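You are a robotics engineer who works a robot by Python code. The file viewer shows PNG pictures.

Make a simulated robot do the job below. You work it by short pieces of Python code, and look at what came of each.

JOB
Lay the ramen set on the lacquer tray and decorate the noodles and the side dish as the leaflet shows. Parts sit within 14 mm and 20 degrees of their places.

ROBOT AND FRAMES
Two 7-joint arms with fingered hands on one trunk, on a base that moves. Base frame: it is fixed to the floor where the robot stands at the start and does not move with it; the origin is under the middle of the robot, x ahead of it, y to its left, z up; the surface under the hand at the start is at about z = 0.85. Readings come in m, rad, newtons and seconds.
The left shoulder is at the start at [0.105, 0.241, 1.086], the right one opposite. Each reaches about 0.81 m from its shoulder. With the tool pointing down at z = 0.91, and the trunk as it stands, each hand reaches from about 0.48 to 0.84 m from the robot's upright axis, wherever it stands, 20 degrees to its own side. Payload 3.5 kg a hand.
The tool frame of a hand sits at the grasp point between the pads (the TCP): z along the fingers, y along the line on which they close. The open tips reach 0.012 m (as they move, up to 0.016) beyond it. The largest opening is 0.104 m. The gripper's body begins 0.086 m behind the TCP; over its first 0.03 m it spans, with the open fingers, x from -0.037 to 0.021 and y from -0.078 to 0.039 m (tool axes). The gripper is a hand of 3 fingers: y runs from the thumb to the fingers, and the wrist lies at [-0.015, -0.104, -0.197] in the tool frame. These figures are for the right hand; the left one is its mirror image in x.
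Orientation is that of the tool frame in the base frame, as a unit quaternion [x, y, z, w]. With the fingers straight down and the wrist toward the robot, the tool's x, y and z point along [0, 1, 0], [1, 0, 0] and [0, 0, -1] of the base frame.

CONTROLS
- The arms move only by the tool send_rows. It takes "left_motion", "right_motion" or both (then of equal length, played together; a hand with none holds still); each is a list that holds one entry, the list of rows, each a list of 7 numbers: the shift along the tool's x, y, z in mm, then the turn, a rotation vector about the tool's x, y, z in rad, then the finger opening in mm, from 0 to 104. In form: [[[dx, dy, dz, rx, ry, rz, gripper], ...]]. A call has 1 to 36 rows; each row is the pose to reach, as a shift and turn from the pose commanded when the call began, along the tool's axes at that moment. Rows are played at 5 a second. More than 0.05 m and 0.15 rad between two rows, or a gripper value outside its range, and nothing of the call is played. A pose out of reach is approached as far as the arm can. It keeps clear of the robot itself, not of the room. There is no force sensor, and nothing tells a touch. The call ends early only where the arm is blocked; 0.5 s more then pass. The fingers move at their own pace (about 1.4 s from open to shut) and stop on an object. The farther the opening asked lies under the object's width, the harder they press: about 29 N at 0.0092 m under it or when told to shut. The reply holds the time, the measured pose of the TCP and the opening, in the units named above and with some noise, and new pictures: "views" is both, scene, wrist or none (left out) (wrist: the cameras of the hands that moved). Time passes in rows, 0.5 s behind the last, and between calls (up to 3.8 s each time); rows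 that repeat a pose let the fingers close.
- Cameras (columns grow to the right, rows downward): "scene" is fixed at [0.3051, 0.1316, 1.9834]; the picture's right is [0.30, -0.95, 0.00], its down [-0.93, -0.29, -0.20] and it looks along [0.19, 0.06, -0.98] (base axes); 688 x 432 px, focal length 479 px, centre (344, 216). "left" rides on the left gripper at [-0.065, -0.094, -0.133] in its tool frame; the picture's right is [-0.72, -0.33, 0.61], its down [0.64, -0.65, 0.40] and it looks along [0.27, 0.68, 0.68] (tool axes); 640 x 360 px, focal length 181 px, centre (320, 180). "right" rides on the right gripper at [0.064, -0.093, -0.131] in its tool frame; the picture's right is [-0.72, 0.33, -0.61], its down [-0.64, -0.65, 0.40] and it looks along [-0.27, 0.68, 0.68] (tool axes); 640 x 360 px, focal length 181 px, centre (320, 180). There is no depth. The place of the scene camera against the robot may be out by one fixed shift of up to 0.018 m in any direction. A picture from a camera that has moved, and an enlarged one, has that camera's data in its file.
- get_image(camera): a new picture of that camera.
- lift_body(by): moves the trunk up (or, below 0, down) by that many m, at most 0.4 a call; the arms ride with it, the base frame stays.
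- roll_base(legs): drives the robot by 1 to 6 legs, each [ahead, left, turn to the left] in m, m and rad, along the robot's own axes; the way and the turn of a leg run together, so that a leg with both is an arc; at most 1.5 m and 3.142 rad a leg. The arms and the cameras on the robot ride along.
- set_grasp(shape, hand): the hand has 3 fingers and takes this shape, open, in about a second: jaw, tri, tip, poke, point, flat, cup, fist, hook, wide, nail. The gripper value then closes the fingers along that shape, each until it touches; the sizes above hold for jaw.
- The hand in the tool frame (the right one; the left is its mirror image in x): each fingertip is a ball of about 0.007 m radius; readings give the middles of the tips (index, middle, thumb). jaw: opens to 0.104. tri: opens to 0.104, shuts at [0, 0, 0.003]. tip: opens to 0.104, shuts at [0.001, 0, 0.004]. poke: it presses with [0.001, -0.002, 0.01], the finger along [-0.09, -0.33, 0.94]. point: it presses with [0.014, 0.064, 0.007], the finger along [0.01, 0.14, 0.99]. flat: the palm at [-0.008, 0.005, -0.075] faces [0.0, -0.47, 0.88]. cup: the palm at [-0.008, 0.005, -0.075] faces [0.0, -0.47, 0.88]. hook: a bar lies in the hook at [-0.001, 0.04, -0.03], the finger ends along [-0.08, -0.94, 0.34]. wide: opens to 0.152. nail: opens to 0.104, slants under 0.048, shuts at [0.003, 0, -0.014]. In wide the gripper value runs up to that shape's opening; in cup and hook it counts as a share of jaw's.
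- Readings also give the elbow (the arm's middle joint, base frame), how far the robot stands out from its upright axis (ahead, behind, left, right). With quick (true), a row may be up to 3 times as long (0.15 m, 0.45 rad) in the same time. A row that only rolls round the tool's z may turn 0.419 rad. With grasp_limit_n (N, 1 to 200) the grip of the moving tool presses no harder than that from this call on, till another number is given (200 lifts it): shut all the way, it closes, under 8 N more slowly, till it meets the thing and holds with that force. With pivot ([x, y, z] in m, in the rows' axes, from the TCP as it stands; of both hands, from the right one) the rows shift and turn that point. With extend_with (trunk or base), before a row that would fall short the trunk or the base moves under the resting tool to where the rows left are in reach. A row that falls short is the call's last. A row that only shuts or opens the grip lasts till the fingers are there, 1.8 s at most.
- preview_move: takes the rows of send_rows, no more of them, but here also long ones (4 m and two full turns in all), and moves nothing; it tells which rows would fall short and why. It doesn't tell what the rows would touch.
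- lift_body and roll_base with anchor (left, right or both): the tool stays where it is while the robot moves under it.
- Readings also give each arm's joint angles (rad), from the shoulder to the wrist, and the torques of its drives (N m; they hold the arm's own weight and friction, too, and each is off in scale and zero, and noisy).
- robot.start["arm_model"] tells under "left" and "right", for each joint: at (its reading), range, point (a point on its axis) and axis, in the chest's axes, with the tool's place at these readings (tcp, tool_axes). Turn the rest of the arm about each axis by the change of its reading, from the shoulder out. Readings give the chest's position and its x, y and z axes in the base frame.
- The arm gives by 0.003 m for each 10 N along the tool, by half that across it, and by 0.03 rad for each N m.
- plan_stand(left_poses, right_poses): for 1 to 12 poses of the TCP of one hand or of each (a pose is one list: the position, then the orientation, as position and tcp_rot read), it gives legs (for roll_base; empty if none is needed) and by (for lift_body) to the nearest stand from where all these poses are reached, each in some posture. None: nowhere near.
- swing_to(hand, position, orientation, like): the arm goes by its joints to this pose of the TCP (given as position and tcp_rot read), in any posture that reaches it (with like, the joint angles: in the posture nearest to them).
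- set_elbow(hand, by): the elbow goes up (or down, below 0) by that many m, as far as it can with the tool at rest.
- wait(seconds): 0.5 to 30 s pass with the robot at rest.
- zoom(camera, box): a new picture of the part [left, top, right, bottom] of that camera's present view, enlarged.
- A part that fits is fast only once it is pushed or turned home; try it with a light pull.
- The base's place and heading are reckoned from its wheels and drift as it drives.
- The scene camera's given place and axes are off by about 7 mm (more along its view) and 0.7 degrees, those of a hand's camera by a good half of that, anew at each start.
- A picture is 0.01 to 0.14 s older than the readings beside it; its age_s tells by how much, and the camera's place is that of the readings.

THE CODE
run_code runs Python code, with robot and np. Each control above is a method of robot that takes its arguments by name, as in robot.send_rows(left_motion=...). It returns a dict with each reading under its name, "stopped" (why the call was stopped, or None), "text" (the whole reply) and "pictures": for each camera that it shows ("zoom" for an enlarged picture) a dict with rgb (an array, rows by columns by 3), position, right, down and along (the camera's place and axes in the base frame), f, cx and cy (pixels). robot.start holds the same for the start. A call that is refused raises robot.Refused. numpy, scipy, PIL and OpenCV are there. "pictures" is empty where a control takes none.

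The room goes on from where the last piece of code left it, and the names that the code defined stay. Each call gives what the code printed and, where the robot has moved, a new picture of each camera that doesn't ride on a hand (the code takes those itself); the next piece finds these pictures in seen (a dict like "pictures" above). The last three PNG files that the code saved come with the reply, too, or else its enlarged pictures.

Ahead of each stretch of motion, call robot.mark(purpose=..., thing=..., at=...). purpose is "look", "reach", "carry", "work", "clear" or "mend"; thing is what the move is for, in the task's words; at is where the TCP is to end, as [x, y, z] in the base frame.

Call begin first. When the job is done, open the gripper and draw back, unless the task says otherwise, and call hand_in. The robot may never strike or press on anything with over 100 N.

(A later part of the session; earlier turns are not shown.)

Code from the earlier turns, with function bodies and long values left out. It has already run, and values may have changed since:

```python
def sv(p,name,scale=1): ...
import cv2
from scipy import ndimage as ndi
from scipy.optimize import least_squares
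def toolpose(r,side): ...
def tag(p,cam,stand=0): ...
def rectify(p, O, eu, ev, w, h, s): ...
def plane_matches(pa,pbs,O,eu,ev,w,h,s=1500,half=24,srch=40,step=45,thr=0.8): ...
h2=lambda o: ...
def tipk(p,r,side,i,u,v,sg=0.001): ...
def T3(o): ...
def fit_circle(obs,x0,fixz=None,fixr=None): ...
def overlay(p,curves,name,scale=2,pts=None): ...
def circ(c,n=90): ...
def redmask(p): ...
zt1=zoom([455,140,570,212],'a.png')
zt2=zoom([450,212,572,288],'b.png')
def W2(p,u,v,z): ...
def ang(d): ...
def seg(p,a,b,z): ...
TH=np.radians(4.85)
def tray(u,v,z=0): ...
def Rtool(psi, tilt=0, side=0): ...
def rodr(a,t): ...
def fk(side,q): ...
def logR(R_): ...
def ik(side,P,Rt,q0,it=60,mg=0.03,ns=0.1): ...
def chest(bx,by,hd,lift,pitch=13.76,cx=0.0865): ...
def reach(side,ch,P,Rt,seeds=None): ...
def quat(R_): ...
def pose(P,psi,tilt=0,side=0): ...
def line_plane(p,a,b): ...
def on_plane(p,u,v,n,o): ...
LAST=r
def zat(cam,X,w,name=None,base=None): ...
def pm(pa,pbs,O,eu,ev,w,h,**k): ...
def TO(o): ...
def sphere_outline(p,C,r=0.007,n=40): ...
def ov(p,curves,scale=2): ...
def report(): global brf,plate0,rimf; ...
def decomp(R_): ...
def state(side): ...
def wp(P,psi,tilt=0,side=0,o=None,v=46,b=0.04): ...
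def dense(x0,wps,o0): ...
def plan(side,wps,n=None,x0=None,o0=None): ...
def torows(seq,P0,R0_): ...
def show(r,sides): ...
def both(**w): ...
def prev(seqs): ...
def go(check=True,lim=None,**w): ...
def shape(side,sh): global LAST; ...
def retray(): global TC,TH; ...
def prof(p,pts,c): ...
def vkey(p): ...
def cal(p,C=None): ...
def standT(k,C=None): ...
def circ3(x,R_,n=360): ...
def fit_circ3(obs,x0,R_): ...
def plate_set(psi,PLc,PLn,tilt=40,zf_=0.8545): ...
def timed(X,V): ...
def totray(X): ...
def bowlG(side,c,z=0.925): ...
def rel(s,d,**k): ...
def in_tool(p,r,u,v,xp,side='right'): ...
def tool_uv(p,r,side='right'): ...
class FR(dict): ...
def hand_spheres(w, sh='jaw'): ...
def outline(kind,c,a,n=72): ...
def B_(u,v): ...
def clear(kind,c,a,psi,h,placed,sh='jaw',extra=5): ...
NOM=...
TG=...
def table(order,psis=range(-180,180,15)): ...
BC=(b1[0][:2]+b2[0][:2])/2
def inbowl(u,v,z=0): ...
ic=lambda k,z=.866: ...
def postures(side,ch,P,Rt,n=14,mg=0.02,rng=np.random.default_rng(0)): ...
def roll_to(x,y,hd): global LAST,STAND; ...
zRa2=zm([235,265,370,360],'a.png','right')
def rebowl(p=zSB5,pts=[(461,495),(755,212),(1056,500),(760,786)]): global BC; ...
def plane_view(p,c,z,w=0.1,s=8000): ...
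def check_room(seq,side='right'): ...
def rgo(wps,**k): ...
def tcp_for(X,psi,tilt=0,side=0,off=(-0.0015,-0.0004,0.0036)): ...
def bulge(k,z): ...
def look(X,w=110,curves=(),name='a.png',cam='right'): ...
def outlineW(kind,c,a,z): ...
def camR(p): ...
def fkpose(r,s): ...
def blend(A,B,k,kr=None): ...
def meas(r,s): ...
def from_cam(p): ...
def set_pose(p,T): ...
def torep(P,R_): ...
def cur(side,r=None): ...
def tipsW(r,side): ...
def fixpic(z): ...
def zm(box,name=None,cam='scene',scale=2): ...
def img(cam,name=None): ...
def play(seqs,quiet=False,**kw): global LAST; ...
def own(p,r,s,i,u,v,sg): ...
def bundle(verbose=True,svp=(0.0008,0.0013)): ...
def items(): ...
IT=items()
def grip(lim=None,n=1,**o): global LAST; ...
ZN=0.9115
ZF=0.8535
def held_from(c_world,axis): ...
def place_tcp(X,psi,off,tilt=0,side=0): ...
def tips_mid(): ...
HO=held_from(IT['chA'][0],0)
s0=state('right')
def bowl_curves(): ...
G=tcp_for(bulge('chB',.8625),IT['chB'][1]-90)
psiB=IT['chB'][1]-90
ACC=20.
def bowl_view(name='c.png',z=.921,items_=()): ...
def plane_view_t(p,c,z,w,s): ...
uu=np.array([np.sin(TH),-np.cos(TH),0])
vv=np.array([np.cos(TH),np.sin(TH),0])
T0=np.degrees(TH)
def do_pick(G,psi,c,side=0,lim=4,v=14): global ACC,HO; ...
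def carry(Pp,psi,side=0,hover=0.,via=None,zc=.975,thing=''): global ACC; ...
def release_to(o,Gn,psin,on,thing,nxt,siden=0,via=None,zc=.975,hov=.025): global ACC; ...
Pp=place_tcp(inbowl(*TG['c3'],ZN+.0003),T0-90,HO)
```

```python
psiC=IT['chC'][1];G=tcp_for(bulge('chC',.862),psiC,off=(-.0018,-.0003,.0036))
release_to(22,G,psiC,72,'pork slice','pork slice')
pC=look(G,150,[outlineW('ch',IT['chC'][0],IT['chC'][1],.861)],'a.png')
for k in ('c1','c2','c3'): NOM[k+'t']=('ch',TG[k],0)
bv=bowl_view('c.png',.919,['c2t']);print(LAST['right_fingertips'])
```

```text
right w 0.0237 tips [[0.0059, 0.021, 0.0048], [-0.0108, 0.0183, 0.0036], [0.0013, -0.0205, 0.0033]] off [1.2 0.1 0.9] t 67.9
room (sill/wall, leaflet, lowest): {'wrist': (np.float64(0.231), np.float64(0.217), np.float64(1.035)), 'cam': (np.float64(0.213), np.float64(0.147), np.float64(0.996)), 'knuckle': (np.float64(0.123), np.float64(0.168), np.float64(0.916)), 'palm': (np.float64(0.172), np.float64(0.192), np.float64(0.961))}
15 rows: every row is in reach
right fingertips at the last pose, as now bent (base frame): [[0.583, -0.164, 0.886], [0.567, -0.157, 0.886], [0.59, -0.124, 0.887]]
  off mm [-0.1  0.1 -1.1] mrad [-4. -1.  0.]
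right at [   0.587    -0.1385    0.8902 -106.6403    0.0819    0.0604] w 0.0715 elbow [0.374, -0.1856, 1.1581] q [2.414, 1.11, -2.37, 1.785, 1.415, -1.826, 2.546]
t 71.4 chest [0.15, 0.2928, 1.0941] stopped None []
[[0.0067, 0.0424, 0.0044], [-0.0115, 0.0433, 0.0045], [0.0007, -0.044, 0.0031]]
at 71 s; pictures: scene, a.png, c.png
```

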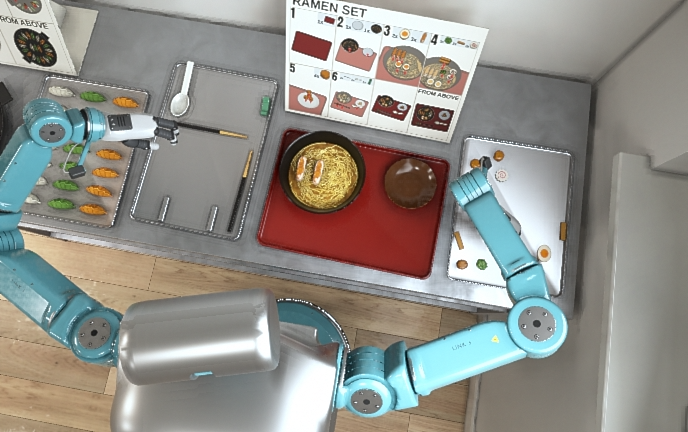

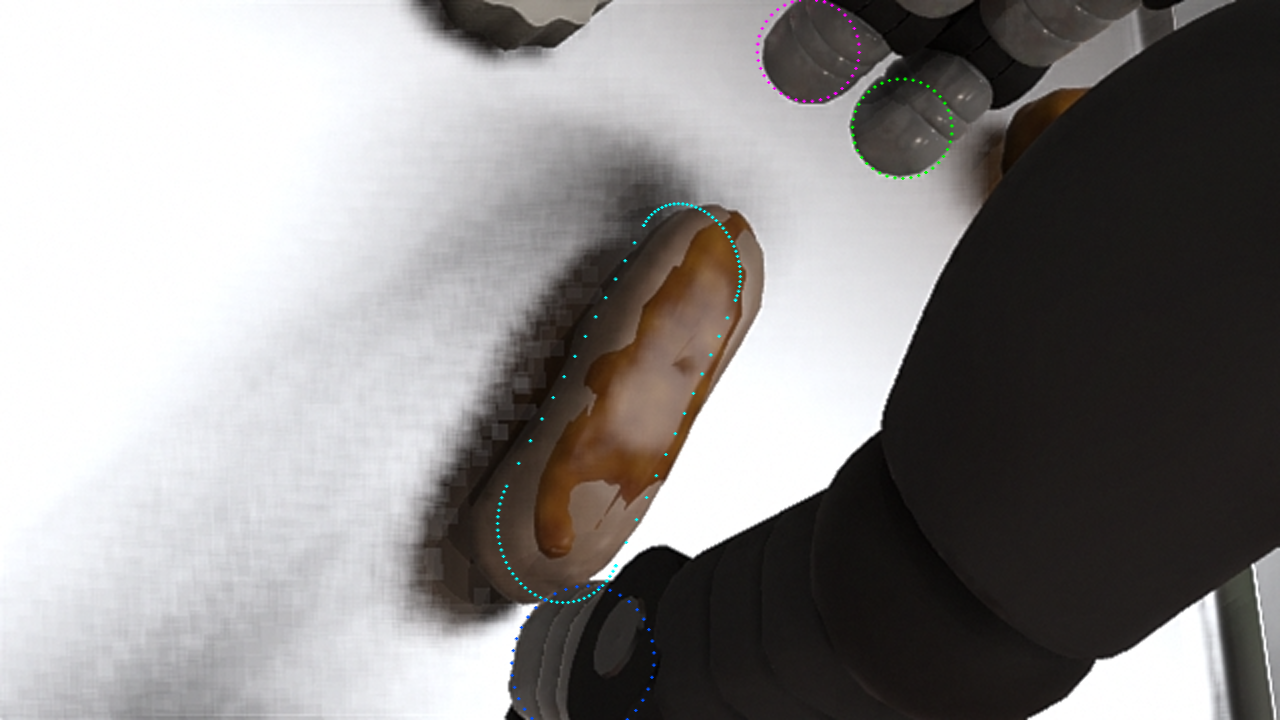

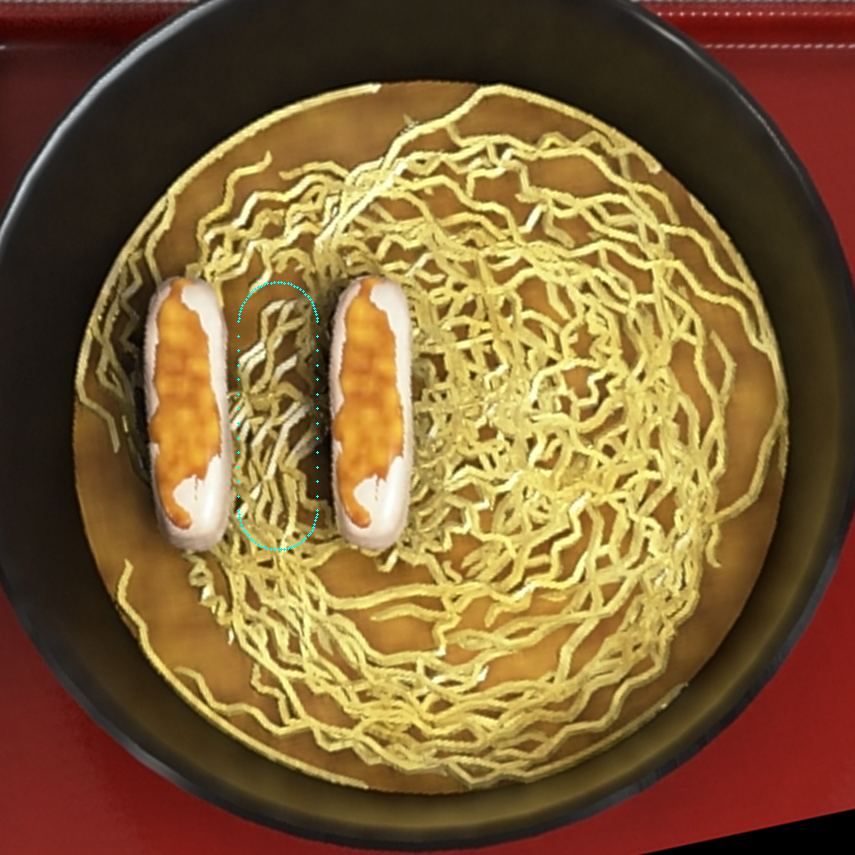

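```python
do_pick(G,psiC,IT['chC'][0]);HO[1]=tips_mid()+0.0008
TG['c2']=(-32.9,2.8)
Pp=place_tcp(inbowl(*TG['c2'],ZN+.0003),T0+1,HO)
pC2=look(G,130,[outlineW('ch',IT['chC'][0],IT['chC'][1],.861)],'b.png')
carry(Pp,T0+1,hover=.017,thing='pork slice')
pC3=look(Pp,150,[outlineW('ch',inbowl(*TG[k]),T0,.919) for k in('c1','c3')]+[outlineW('ch',inbowl(*TG['c2']),T0,.936)])
bv=bowl_view('c.png',.936,['c2t'])
```

```text
off mm [-0.6 -0.5  0.9] mrad [-5. -0.  1.]
right at [   0.5868   -0.1388    0.866  -106.6234    0.0976    0.0366] w 0.0716 elbow [0.3733, -0.1859, 1.1425] q [2.34, 1.129, -2.32, 1.796, 1.379, -1.819, 2.567]
t 72.4 chest [0.1513, 0.2929, 1.0888] stopped None []
right w 0.0533 tips [[0.0063, 0.0338, 0.0045], [-0.0109, 0.0332, 0.0042], [-0.0003, -0.0341, 0.0032]] off [-0.4 -0.5  0.8] t 73.8
HO [-0.0017 -0.0006  0.0125] tips mid -0.0002999999999999982
room (sill/wall, leaflet, lowest): {'wrist': (np.float64(0.231), np.float64(0.209), np.float64(1.017)), 'cam': (np.float64(0.213), np.float64(0.165), np.float64(0.978)), 'knuckle': (np.float64(0.129), np.float64(0.143), np.float64(0.898)), 'palm': (np.float64(0.173), np.float64(0.221), np.float64(0.943))}
19 rows: every row is in reach
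right fingertips at the last pose, as now bent (base frame): [[0.624, 0.313, 0.938], [0.625, 0.296, 0.938], [0.557, 0.3, 0.939]]
  off mm [2.4 0.7 0.9] mrad [4. 3. 3.]
right at [ 0.5917  0.3071  0.9416  5.8518 -0.0608  0.1031] w 0.052 elbow [0.4759, 0.0044, 1.2057] q [2.269, 0.379, -1.888, 1.983, 1.251, -1.311, 1.709]
t 78.0 chest [0.1505, 0.2915, 1.0915] stopped None []
0.052 [[0.0063, 0.0338, 0.0045], [-0.0107, 0.0322, 0.0042], [-0.0003, -0.0341, 0.0032]]
at 78 s; pictures: scene, b.png, a.png, c.png
```

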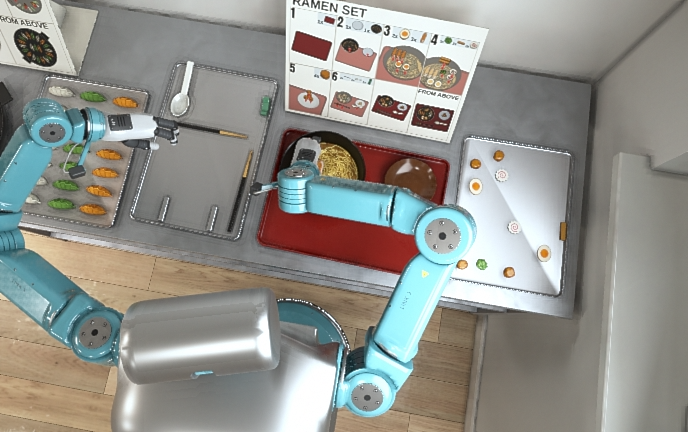

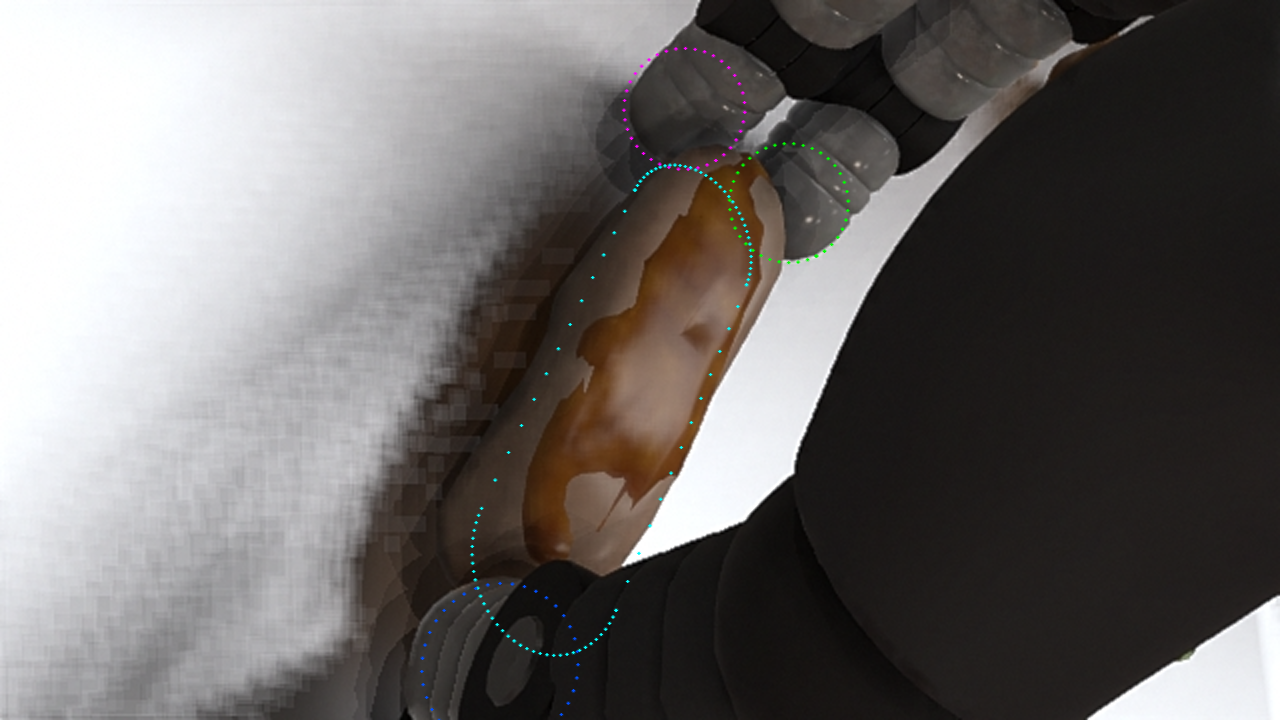

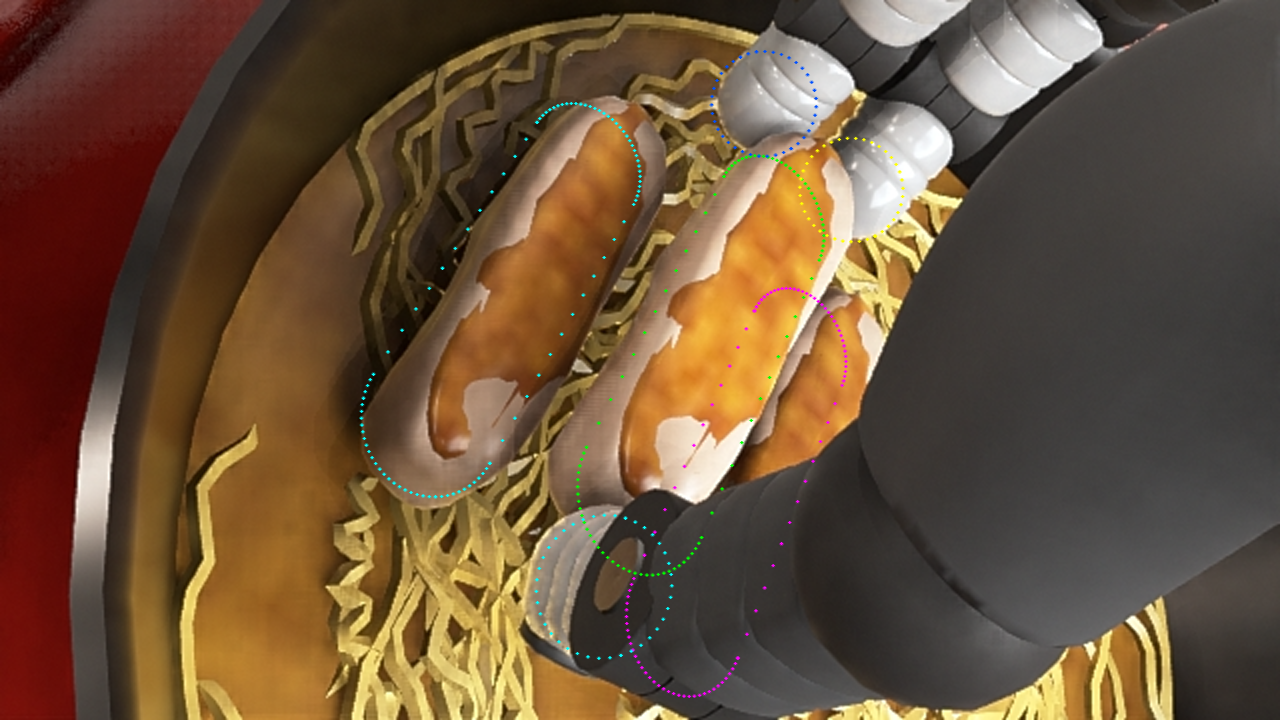

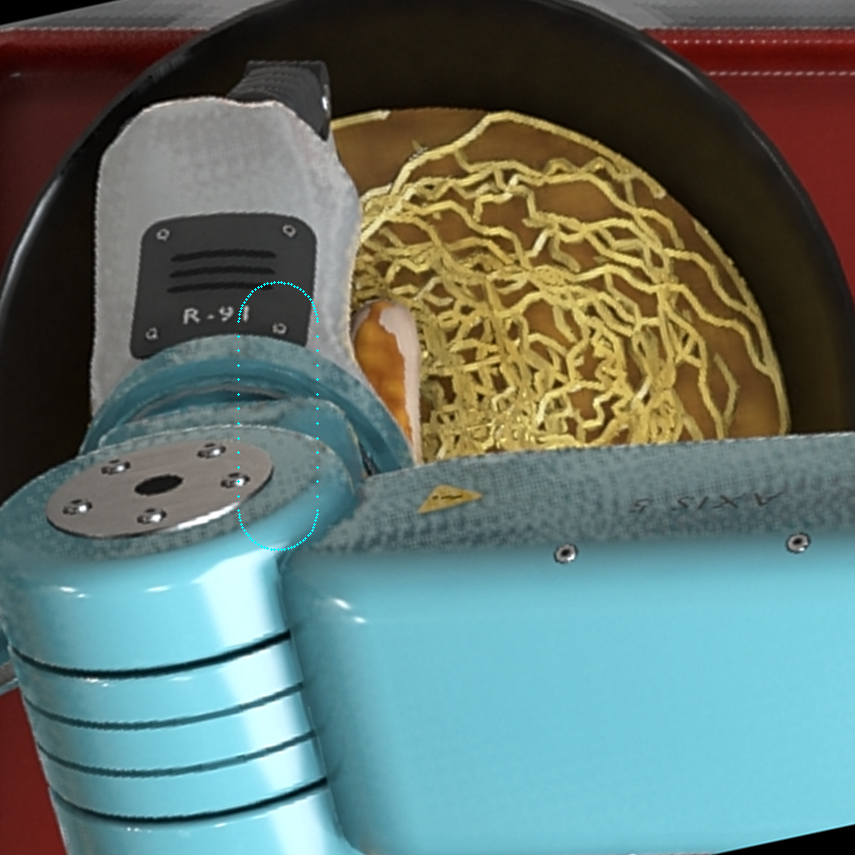

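```python
def tobowl(X): return totray(X)-totray(BC)
zh=state('right')[2]-0.0125
for nm,uvs,z0 in [('c1',[(452,445),(483,280),(632,110)],ZN),('held',[(643,485),(673,303),(825,147)],zh),('c3',[(855,303)],ZN)]:
    print(nm,[tobowl(W2(pC3,u,v,z0+0.013)).round(1) for u,v in uvs])
im=plane_view_t(zm([275,128,372,218]),BC,.9245,.19,4500)
print('scene c1/c3 from the last clear view: knobs at',[(round(u/4.5-95,1),round(95-v/4.5,1)) for u,v in [(183,522),(178,283),(364,520),(366,283)]])
print(tobowl(state('right')))
```

```text
c1 [array([-51.4, -21.8]), array([-58.4,  -3. ]), array([-53.3,  31.7])]
held [array([-36.4, -21.1]), array([-42.7,  -0.7]), array([-33.3,  33.8])]
c3 [array([-10.2,  31.9])]
scene c1/c3 from the last clear view: knobs at [(-54.3, -21.0), (-55.4, 32.1), (-14.1, -20.6), (-13.7, 32.1)]
[-34.7429   3.2742]
at 78 s; pictures: 217_zoom.png
```

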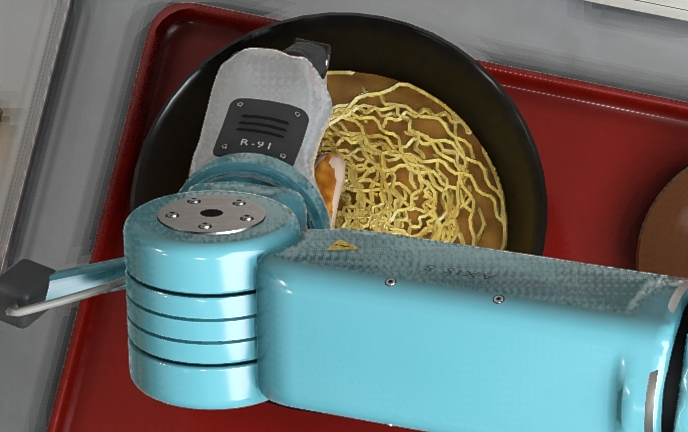

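```python
s0=state('right');Pq=np.r_[s0[:2]+0.0023*uu[:2]-0.0014*vv[:2],Pp[2]]
play(both(right=[wp(Pq+[0,0,.013],s0[3]+4,v=6,b=.002),wp(Pq,s0[3]+4,v=6)]));print(LAST['right_fingertips'])
pC4=look(Pq,150,[outlineW('ch',inbowl(*TG[k]),T0,.919) for k in('c1','c3','c2')])
```

```text
off mm [1.1 0.9 0.3] mrad [ 4.  2. -4.]
right at [ 0.591   0.3051  0.9244  9.7728 -0.0371  0.1063] w 0.052 elbow [0.4789, -0.001, 1.1971] q [2.232, 0.407, -1.908, 2.016, 1.189, -1.267, 1.679]
t 79.4 chest [0.1503, 0.2916, 1.0916] stopped None []
[[0.0063, 0.0338, 0.0045], [-0.0107, 0.0322, 0.0042], [-0.0003, -0.0341, 0.0032]]
at 79 s; pictures: scene, a.png
```

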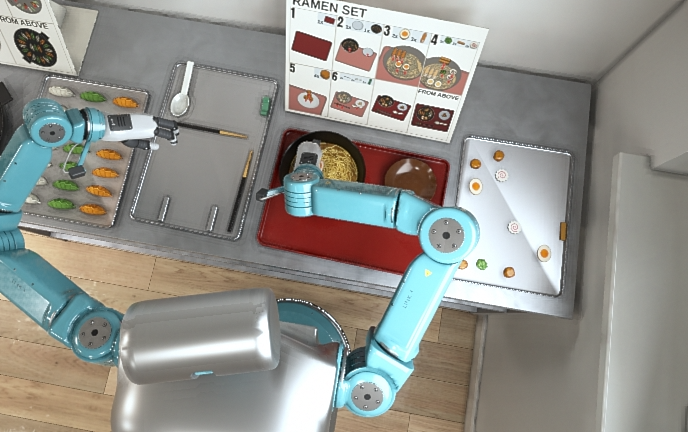

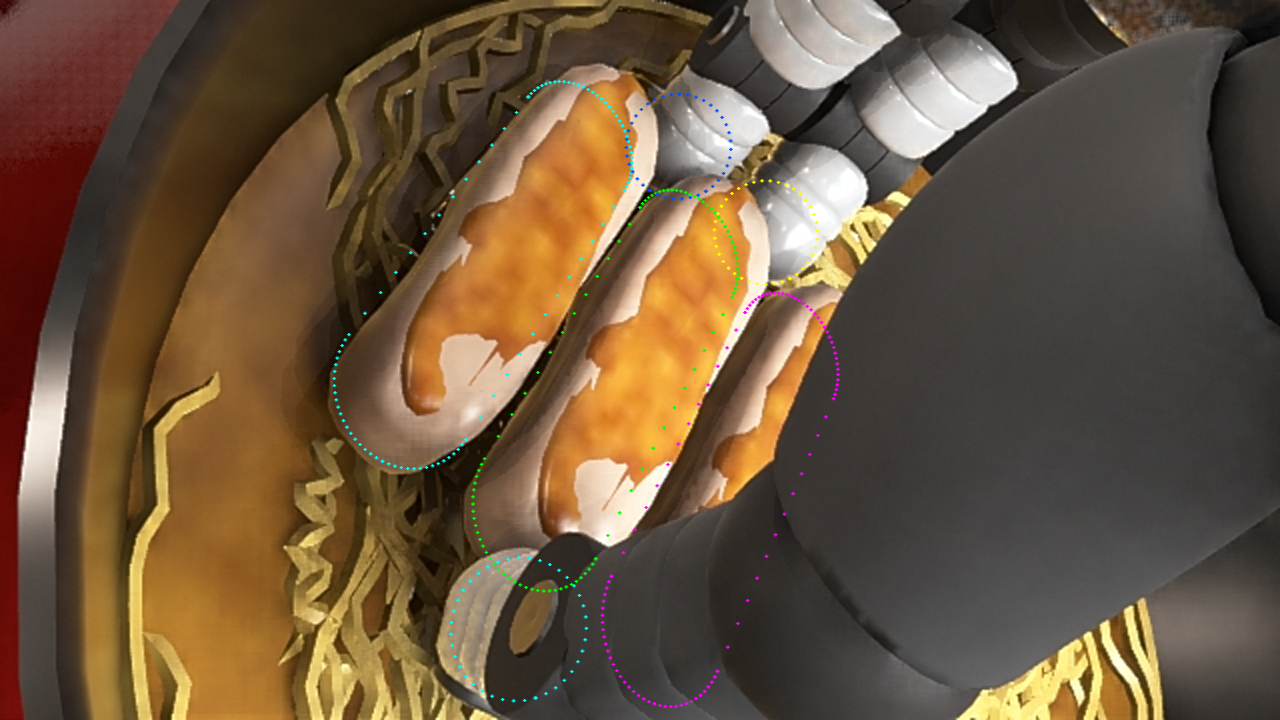

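```python
placed=[('ch',B_(*TG[k]),0) for k in ('c1','c2','c3')]
TG.update(e1=(-19,-51),e2=(18.5,-50))
print([(p,np.round(clear('egg',B_(*TG['e1']),0,p,12.5,placed),1)) for p in (-90,-80,-75,-70,-65)])
print([(p,np.round(clear('egg',B_(*TG['e2']),0,p,12.5,placed+[('egg',B_(*TG['e1']),0)]),1)) for p in (-40,-35,-30,-25,-20)])
psiE=IT['egg2'][1]-77;G=tcp_for(bulge('egg2',.8657),psiE,off=(-.002,-.0003,.0036))
release_to(61,G,psiE,43,'pork slice','egg half')
pE=look(G,130,[outlineW('egg',IT['egg2'][0],IT['egg2'][1],.8695)],'a.png')
bv=bowl_view('c.png',.919,['c1','c2','c3'])
```

```text
[(-90, array([11.1, 14.6, 30.1])), (-80, array([ 8.1, 10.6, 30.7])), (-75, array([ 6.7,  8.6, 31.1])), (-70, array([ 5.3,  6.4, 31.7])), (-65, array([ 4. ,  4.2, 32.3]))]
[(-40, array([ 7.8,  0.8, 36.2])), (-35, array([ 6. ,  3.4, 36.9])), (-30, array([ 4.3,  6.1, 37.7])), (-25, array([ 2.7,  8.7, 38.3])), (-20, array([ 1.2, 11.3, 38.8]))]
right w 0.0601 tips [[0.0058, 0.0381, 0.0041], [-0.0117, 0.0368, 0.0028], [0.0005, -0.0379, 0.002]] off [ 0.6  0.5 -0.2] t 80.5
room (sill/wall, leaflet, lowest): {'wrist': (np.float64(0.086), np.float64(0.309), np.float64(1.038)), 'cam': (np.float64(0.132), np.float64(0.269), np.float64(0.999)), 'knuckle': (np.float64(0.006), np.float64(0.14), np.float64(0.919)), 'palm': (np.float64(0.032), np.float64(0.217), np.float64(0.964))}
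18 rows: every row is in reach
right fingertips at the last pose, as now bent (base frame): [[0.593, -0.308, 0.892], [0.577, -0.315, 0.893], [0.552, -0.244, 0.892]]
  off mm [-0.6 -0.4  2.1] mrad [-4.  4.  2.]
right at [  0.5735  -0.2738   0.8952 -61.9029   0.0335  -0.1328] w 0.0428 elbow [0.2347, -0.2437, 1.0639] q [2.367, 1.721, -2.019, 1.864, 0.888, -1.552, 1.342]
t 84.5 chest [0.1528, 0.2911, 1.0883] stopped None []
at 85 s; pictures: scene, a.png, c.png
```

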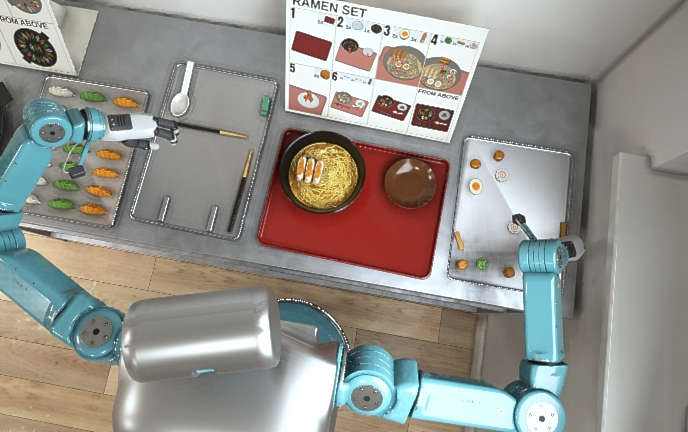

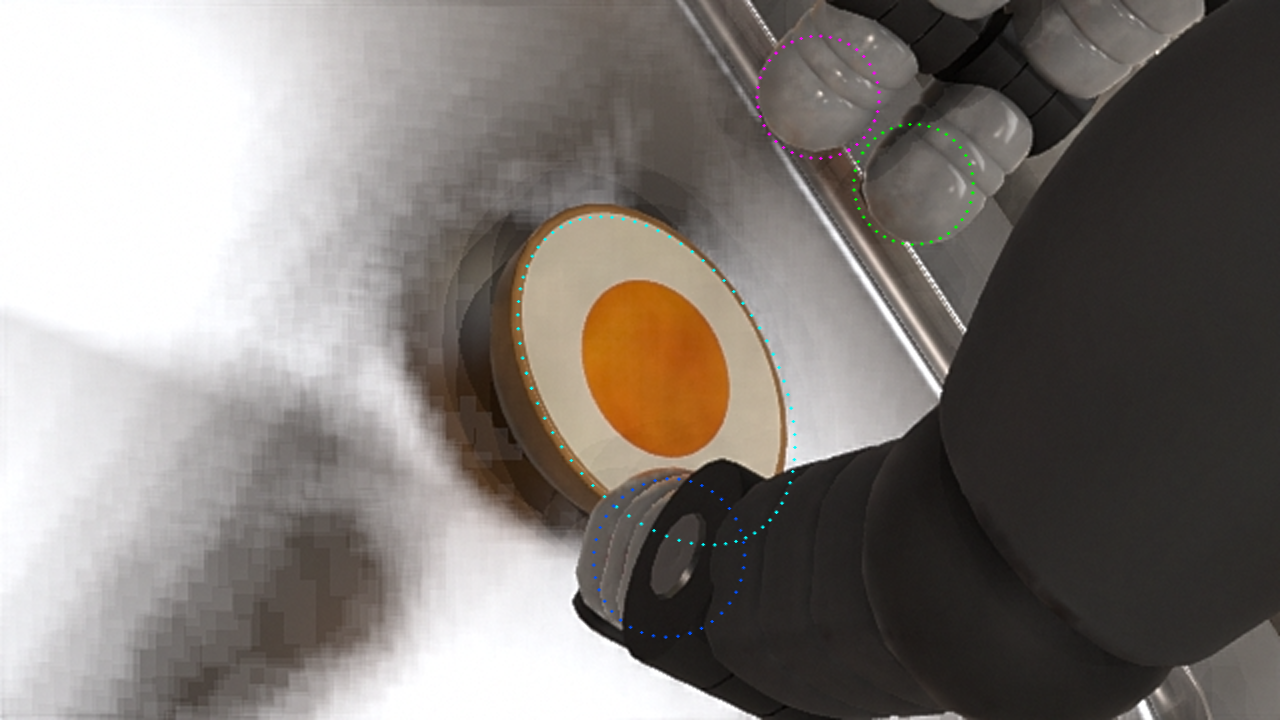

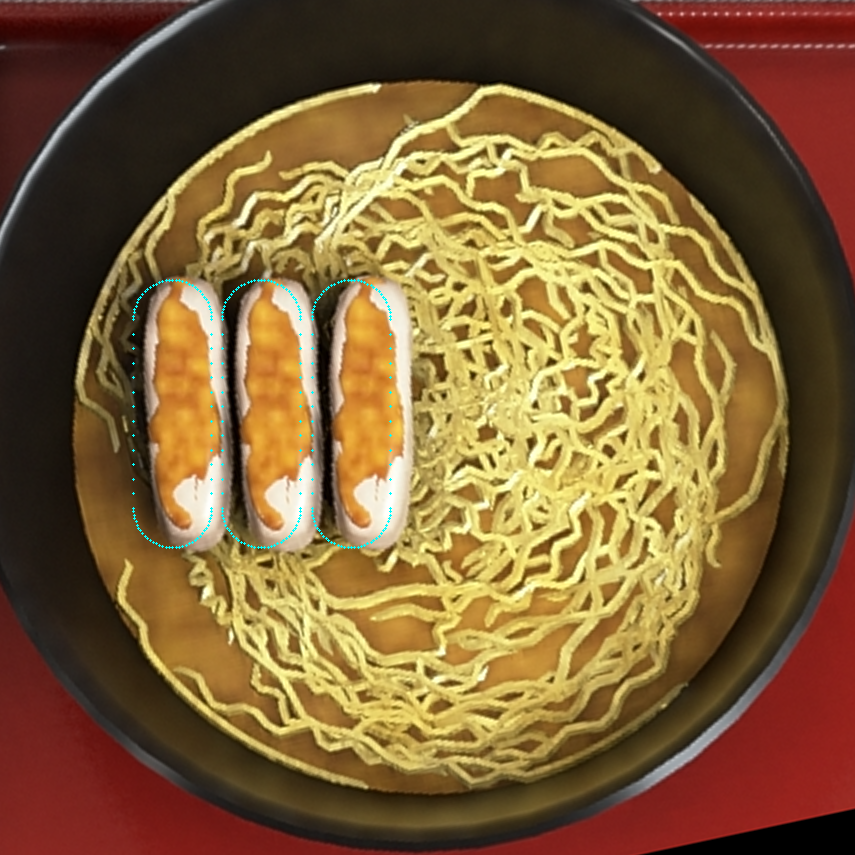

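```python
do_pick(G,psiE,IT['egg2'][0],lim=3)
def egg_fit(p,c,z):
    w,s=.07,8000;im=plane_view(p,c,z,w,s);hsv=cv2.cvtColor(im,cv2.COLOR_RGB2HSV)
    yo=(hsv[...,1]>190)&(hsv[...,2]>110)&(hsv[...,0]>5)&(hsv[...,0]<25);lab,n=ndi.label(ndi.binary_opening(yo,iterations=8));k=np.argmax(np.bincount(lab[lab>0]));cy,cx=ndi.center_of_mass(lab==k)
    pts=[];S_=cv2.GaussianBlur(hsv[...,1],(0,0),1.5).astype(float)
    for t in np.radians(np.arange(0,360,4)):
        r=np.arange(95,190);a=ndi.map_coordinates(S_,[cy+r*np.sin(t),cx+r*np.cos(t)],order=1);v_=ndi.map_coordinates(hsv[...,2].astype(float),[cy+r*np.sin(t),cx+r*np.cos(t)],order=1)
        i=np.argmax(a>a[0]+45)
        if i>0 and v_[:i].min()>0.72*v_[0]: pts.append((r[i]*np.cos(t),r[i]*np.sin(t)))
    pts=np.array(pts)
    def res(x):
        d=pts-x[:2];a=d@[np.cos(x[2]),np.sin(x[2])];b=d@[-np.sin(x[2]),np.cos(x[2])];return (np.hypot(a/x[3],b/(x[3]*.745))-1)*130
    r=min((least_squares(res,[0,0,a0,155],loss='cauchy') for a0 in (0,1,2)),key=lambda r:r.cost);x=r.x
    cen=np.array([c[0]+w/2-(cy+x[1]+.5)/s,c[1]+w/2-(cx+x[0]+.5)/s]);axis=ang([-np.sin(x[2]),-np.cos(x[2])]);axis=(axis+90)%180-90
    cv2.ellipse(im,((cx+x[0],cy+x[1]),(2*x[3],2*x[3]*.745),np.degrees(x[2])),(0,255,255),1)
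    return cen,axis,x[3]/8,len(pts),im
pE2=zat('right',G,110)
ce,ax,sa,n,im=egg_fit(pE2,IT['egg2'][0],.8695);print(ce,ax,sa,n,IT['egg2']);c0=egg_fit(pE,IT['egg2'][0],.8695);print(c0[:4])
sv(np.hstack([c0[4],im]),'a.png');sv(pE2,'b.png',2)
```

```text
off mm [ 0.5 -0.1  1.1] mrad [-1. -3. -7.]
right at [  0.5739  -0.2737   0.8697 -62.0967   0.0568   0.0372] w 0.0428 elbow [0.235, -0.2459, 1.0609] q [2.316, 1.723, -2.063, 1.864, 0.864, -1.478, 1.408]
t 85.6 chest [0.1527, 0.2911, 1.0883] stopped None []
right w 0.0258 tips [[0.007, 0.0206, 0.0041], [-0.011, 0.0184, 0.0043], [-0.0002, -0.0217, 0.0029]] off [ 0.2 -0.1  0.6] t 87.0
HO [-0.0022 -0.0004  0.0162] tips mid -0.0011000000000000003
[ 0.5722 -0.2749] 13.479647835179634 20.406576450427202 51 (array([ 0.5718, -0.2743,  0.8695]), np.float64(15.054297561957597), np.float64(0.041098726666898844))
(array([ 0.5726, -0.2743]), np.float64(9.846047640185276), np.float64(20.206930409648383), 70)
at 87 s; pictures: scene, a.png, b.png
```

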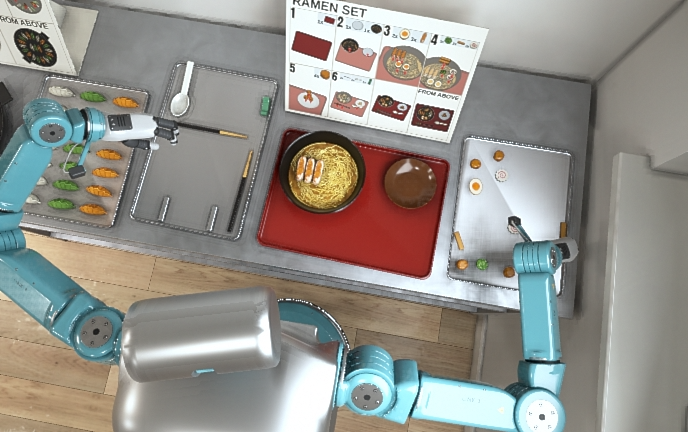

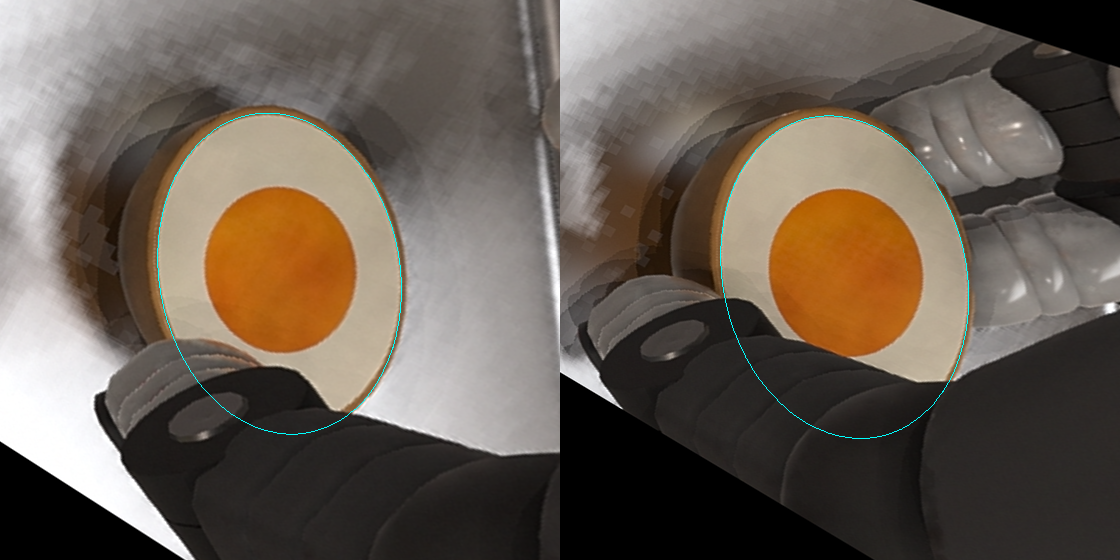

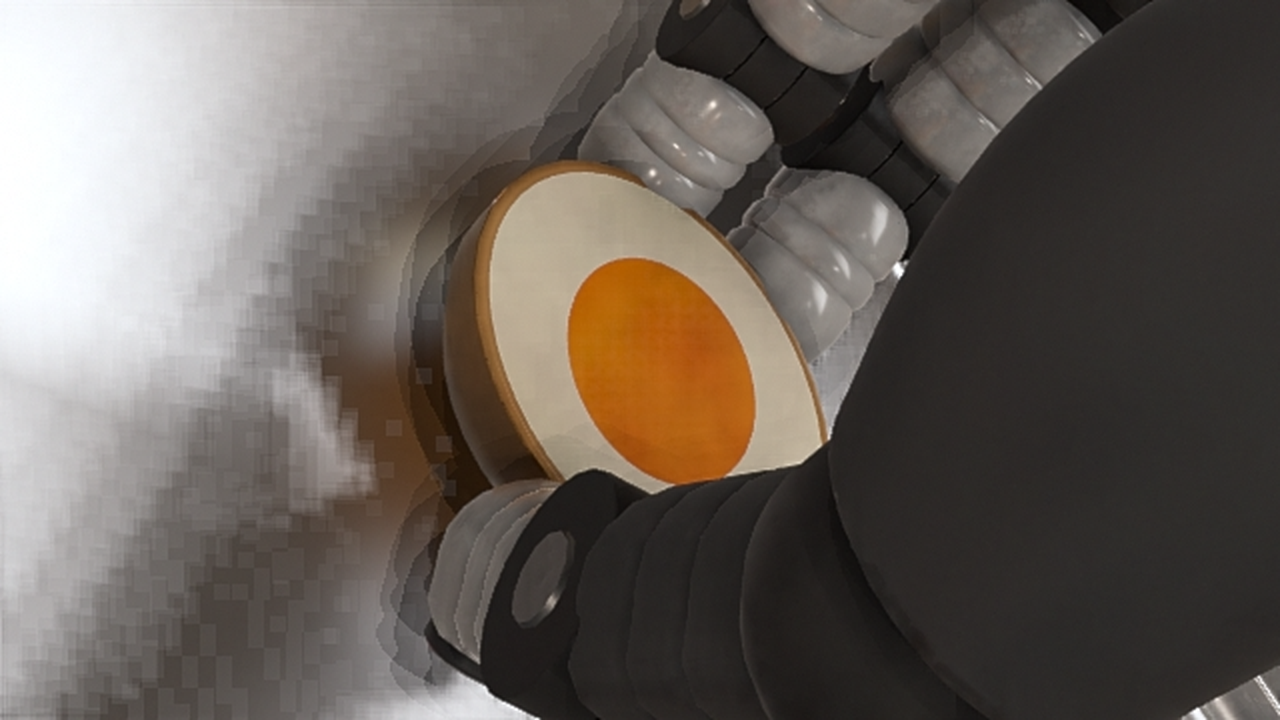

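```python
HO=held_from(ce,0);psiP=state('right')[3]+T0-ax
Pp=place_tcp(inbowl(*TG['e1'],ZN+.0003),psiP,HO)
carry(Pp,psiP,thing='egg half',zc=.978)
pE3=look(Pp,130,[outlineW('egg',inbowl(*TG['e1']),T0,ZN+.0163)]+bowl_curves())
print(egg_fit(pE3,inbowl(*TG['e1']),ZN+.0163)[:4],inbowl(*TG['e1']))
```

```text
room (sill/wall, leaflet, lowest): {'wrist': (np.float64(0.086), np.float64(0.296), np.float64(1.021)), 'cam': (np.float64(0.132), np.float64(0.213), np.float64(0.982)), 'knuckle': (np.float64(0.016), np.float64(0.204), np.float64(0.902)), 'palm': (np.float64(0.033), np.float64(0.243), np.float64(0.947))}
19 rows: every row is in reach
right fingertips at the last pose, as now bent (base frame): [[0.551, 0.268, 0.924], [0.534, 0.264, 0.924], [0.532, 0.305, 0.925]]
  off mm [-1.  -0.   0.4] mrad [0. 4. 3.]
right at [  0.5404   0.2877   0.9281 -70.7493  -0.0282  -0.0757] w 0.0245 elbow [0.4587, 0.1211, 1.233] q [2.372, -0.012, -2.035, 1.667, 1.932, -1.73, 2.812]
t 91.1 chest [0.1515, 0.2913, 1.0891] stopped None []
0.0245 [[0.007, 0.0206, 0.0041], [-0.0112, 0.0176, 0.0036], [-0.0002, -0.0217, 0.0029]]
(array([0.5389, 0.2868]), np.float64(4.678045952919177), np.float64(20.06660816913284), 54) [0.539  0.2869 0.    ]
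at 91 s; pictures: scene, a.png
```

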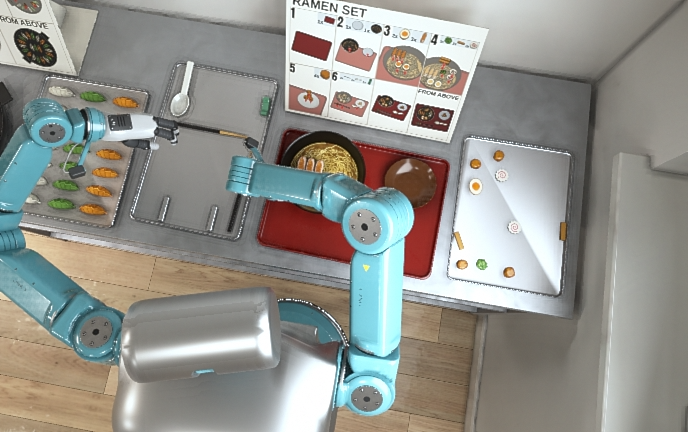

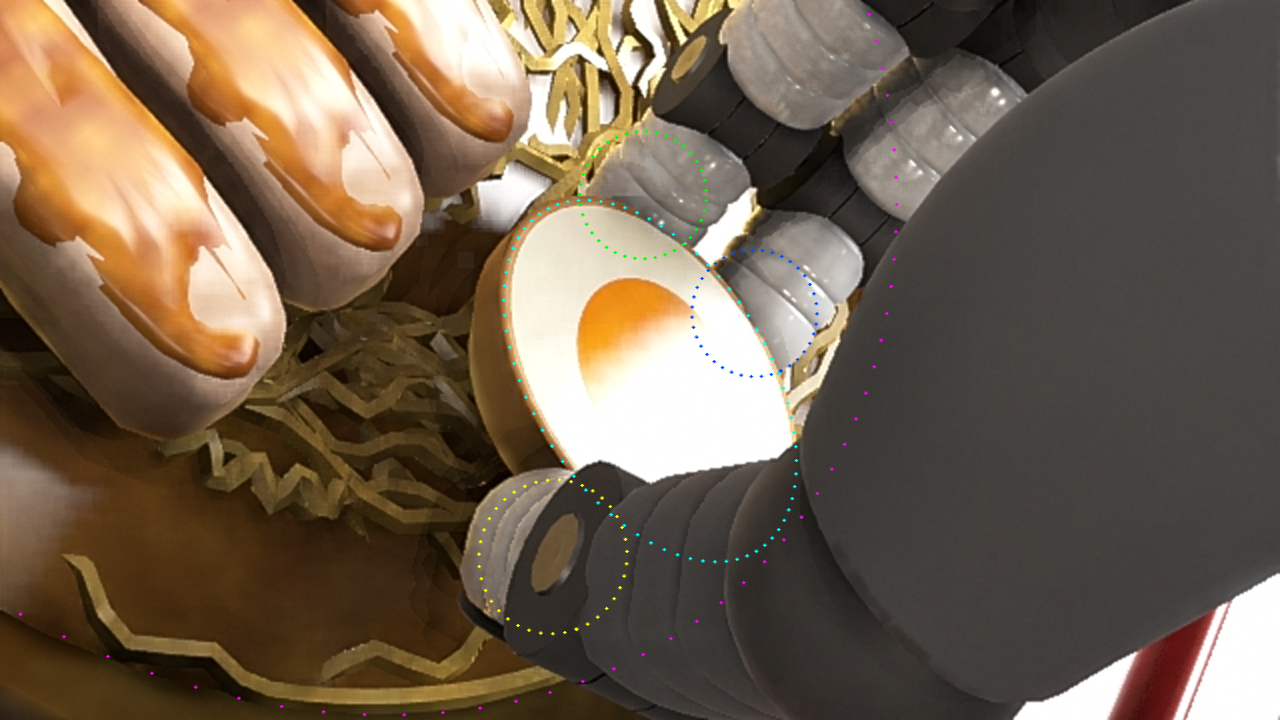

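```python
f1=egg_fit(zt1,IT['egg1'][0],.869);f2=egg_fit(zRa2,IT['egg1'][0],.869);print(f1[:4],f2[:4],egg_fit(zt2,IT['egg2'][0],.8695)[:4])
axE=(f1[1]+f2[1])/2;psiE=axE-28;G=tcp_for(np.r_[f1[0],.8655],psiE,off=(-.002,-.0003,.0036))
release_to(37,G,psiE,49,'egg half','egg half',zc=.978)
pE=look(G,130,[outlineW('egg',f1[0],axE,.869)],'a.png')
print(egg_fit(pE,f1[0],.869)[:4])
bv=bowl_view('c.png',.9275,['e1'])
```

```text
(array([ 0.6835, -0.0828]), np.float64(14.768918285882648), np.float64(20.062475930598474), 90) (array([ 0.6834, -0.0824]), np.float64(14.599855309327637), np.float64(20.065700409064434), 90) (array([ 0.5718, -0.2745]), np.float64(10.90775841105696), np.float64(19.82422547854379), 70)
right w 0.0363 tips [[0.0058, 0.0262, 0.0038], [-0.0109, 0.026, 0.0042], [-0.0003, -0.027, 0.0029]] off [-0.7  0.4  0.7] t 92.4
room (sill/wall, leaflet, lowest): {'wrist': (np.float64(0.196), np.float64(0.271), np.float64(1.038)), 'cam': (np.float64(0.294), np.float64(0.204), np.float64(0.999)), 'knuckle': (np.float64(0.19), np.float64(0.121), np.float64(0.919)), 'palm': (np.float64(0.188), np.float64(0.18), np.float64(0.964))}
14 rows: every row is in reach
right fingertips at the last pose, as now bent (base frame): [[0.708, -0.084, 0.89], [0.704, -0.101, 0.89], [0.655, -0.078, 0.891]]
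  off mm [-0.9 -0.2 -0.2] mrad [-2. -4.  0.]
right at [  0.6839  -0.081    0.894  -13.3121   0.0914  -0.0177] w 0.0487 elbow [0.3349, -0.2153, 1.1195] q [2.417, 1.319, -2.227, 1.866, 1.134, -1.072, 1.035]
t 95.8 chest [0.154, 0.2926, 1.0836] stopped None []
(array([ 0.6847, -0.083 ]), np.float64(14.708892132738072), np.float64(20.233436630450164), 77)
at 96 s; pictures: scene, a.png, c.png
```

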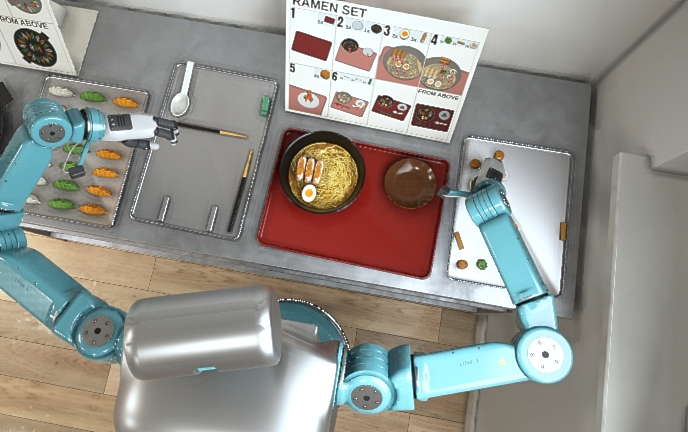

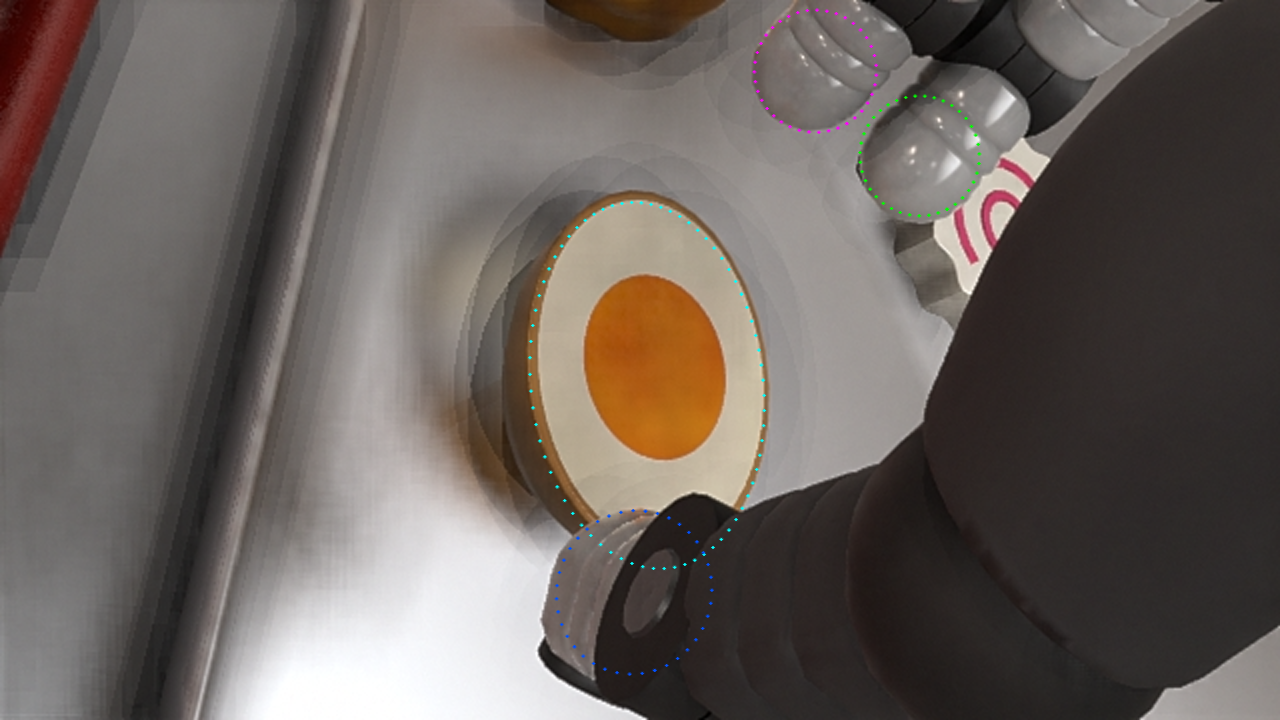

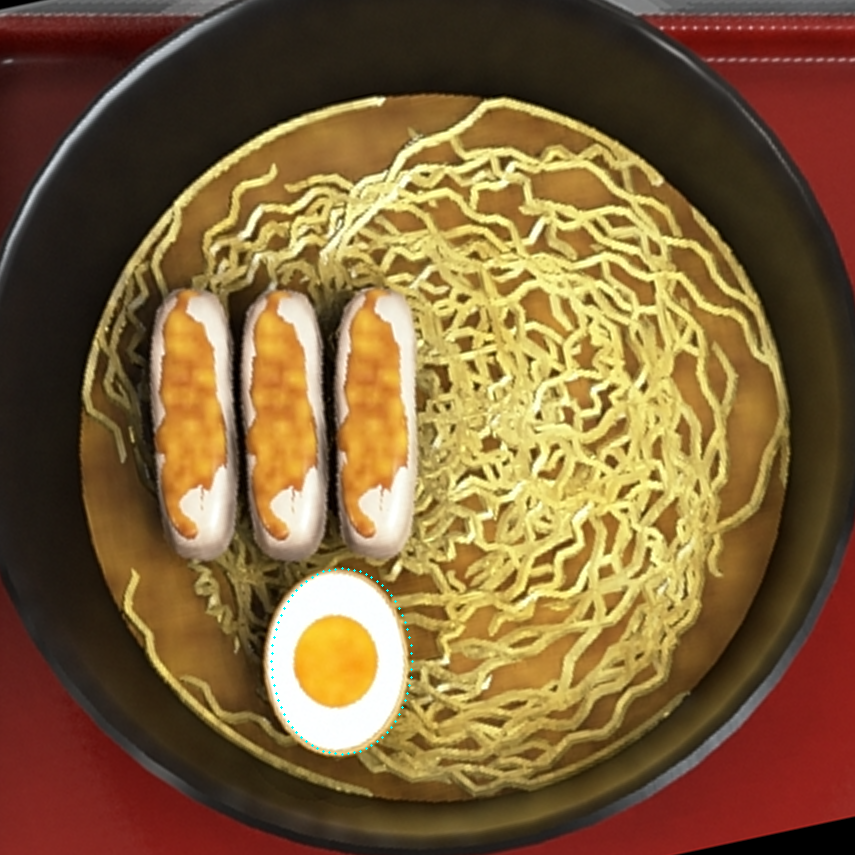

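```python
G=G+[.0007,0,0]
do_pick(G,psiE,f1[0],lim=3)
pE2=zat('right',G,110)
ce,ax,sa,n,im=egg_fit(pE2,f1[0],.869);print(ce,ax,sa,n)
sv(im,'a.png');sv(pE2,'b.png',2)
```

```text
off mm [-0.   1.   0.4] mrad [-1. -3. -0.]
right at [  0.6849  -0.0806   0.8693 -13.3266   0.0736   0.003 ] w 0.0487 elbow [0.3389, -0.2154, 1.1101] q [2.334, 1.325, -2.192, 1.869, 1.082, -1.04, 1.07]
t 97.2 chest [0.1567, 0.2929, 1.0801] stopped None []
right w 0.0296 tips [[0.0059, 0.0229, 0.0038], [-0.0108, 0.0207, 0.0041], [0.0001, -0.0221, 0.0028]] off [-0.2  0.8  0.4] t 98.5
HO [-0.0025 -0.0009  0.0158] tips mid -0.00015000000000000083
[ 0.6845 -0.086 ] 24.0203736813869 19.760756400702572 52
at 99 s; pictures: scene, a.png, b.png
```

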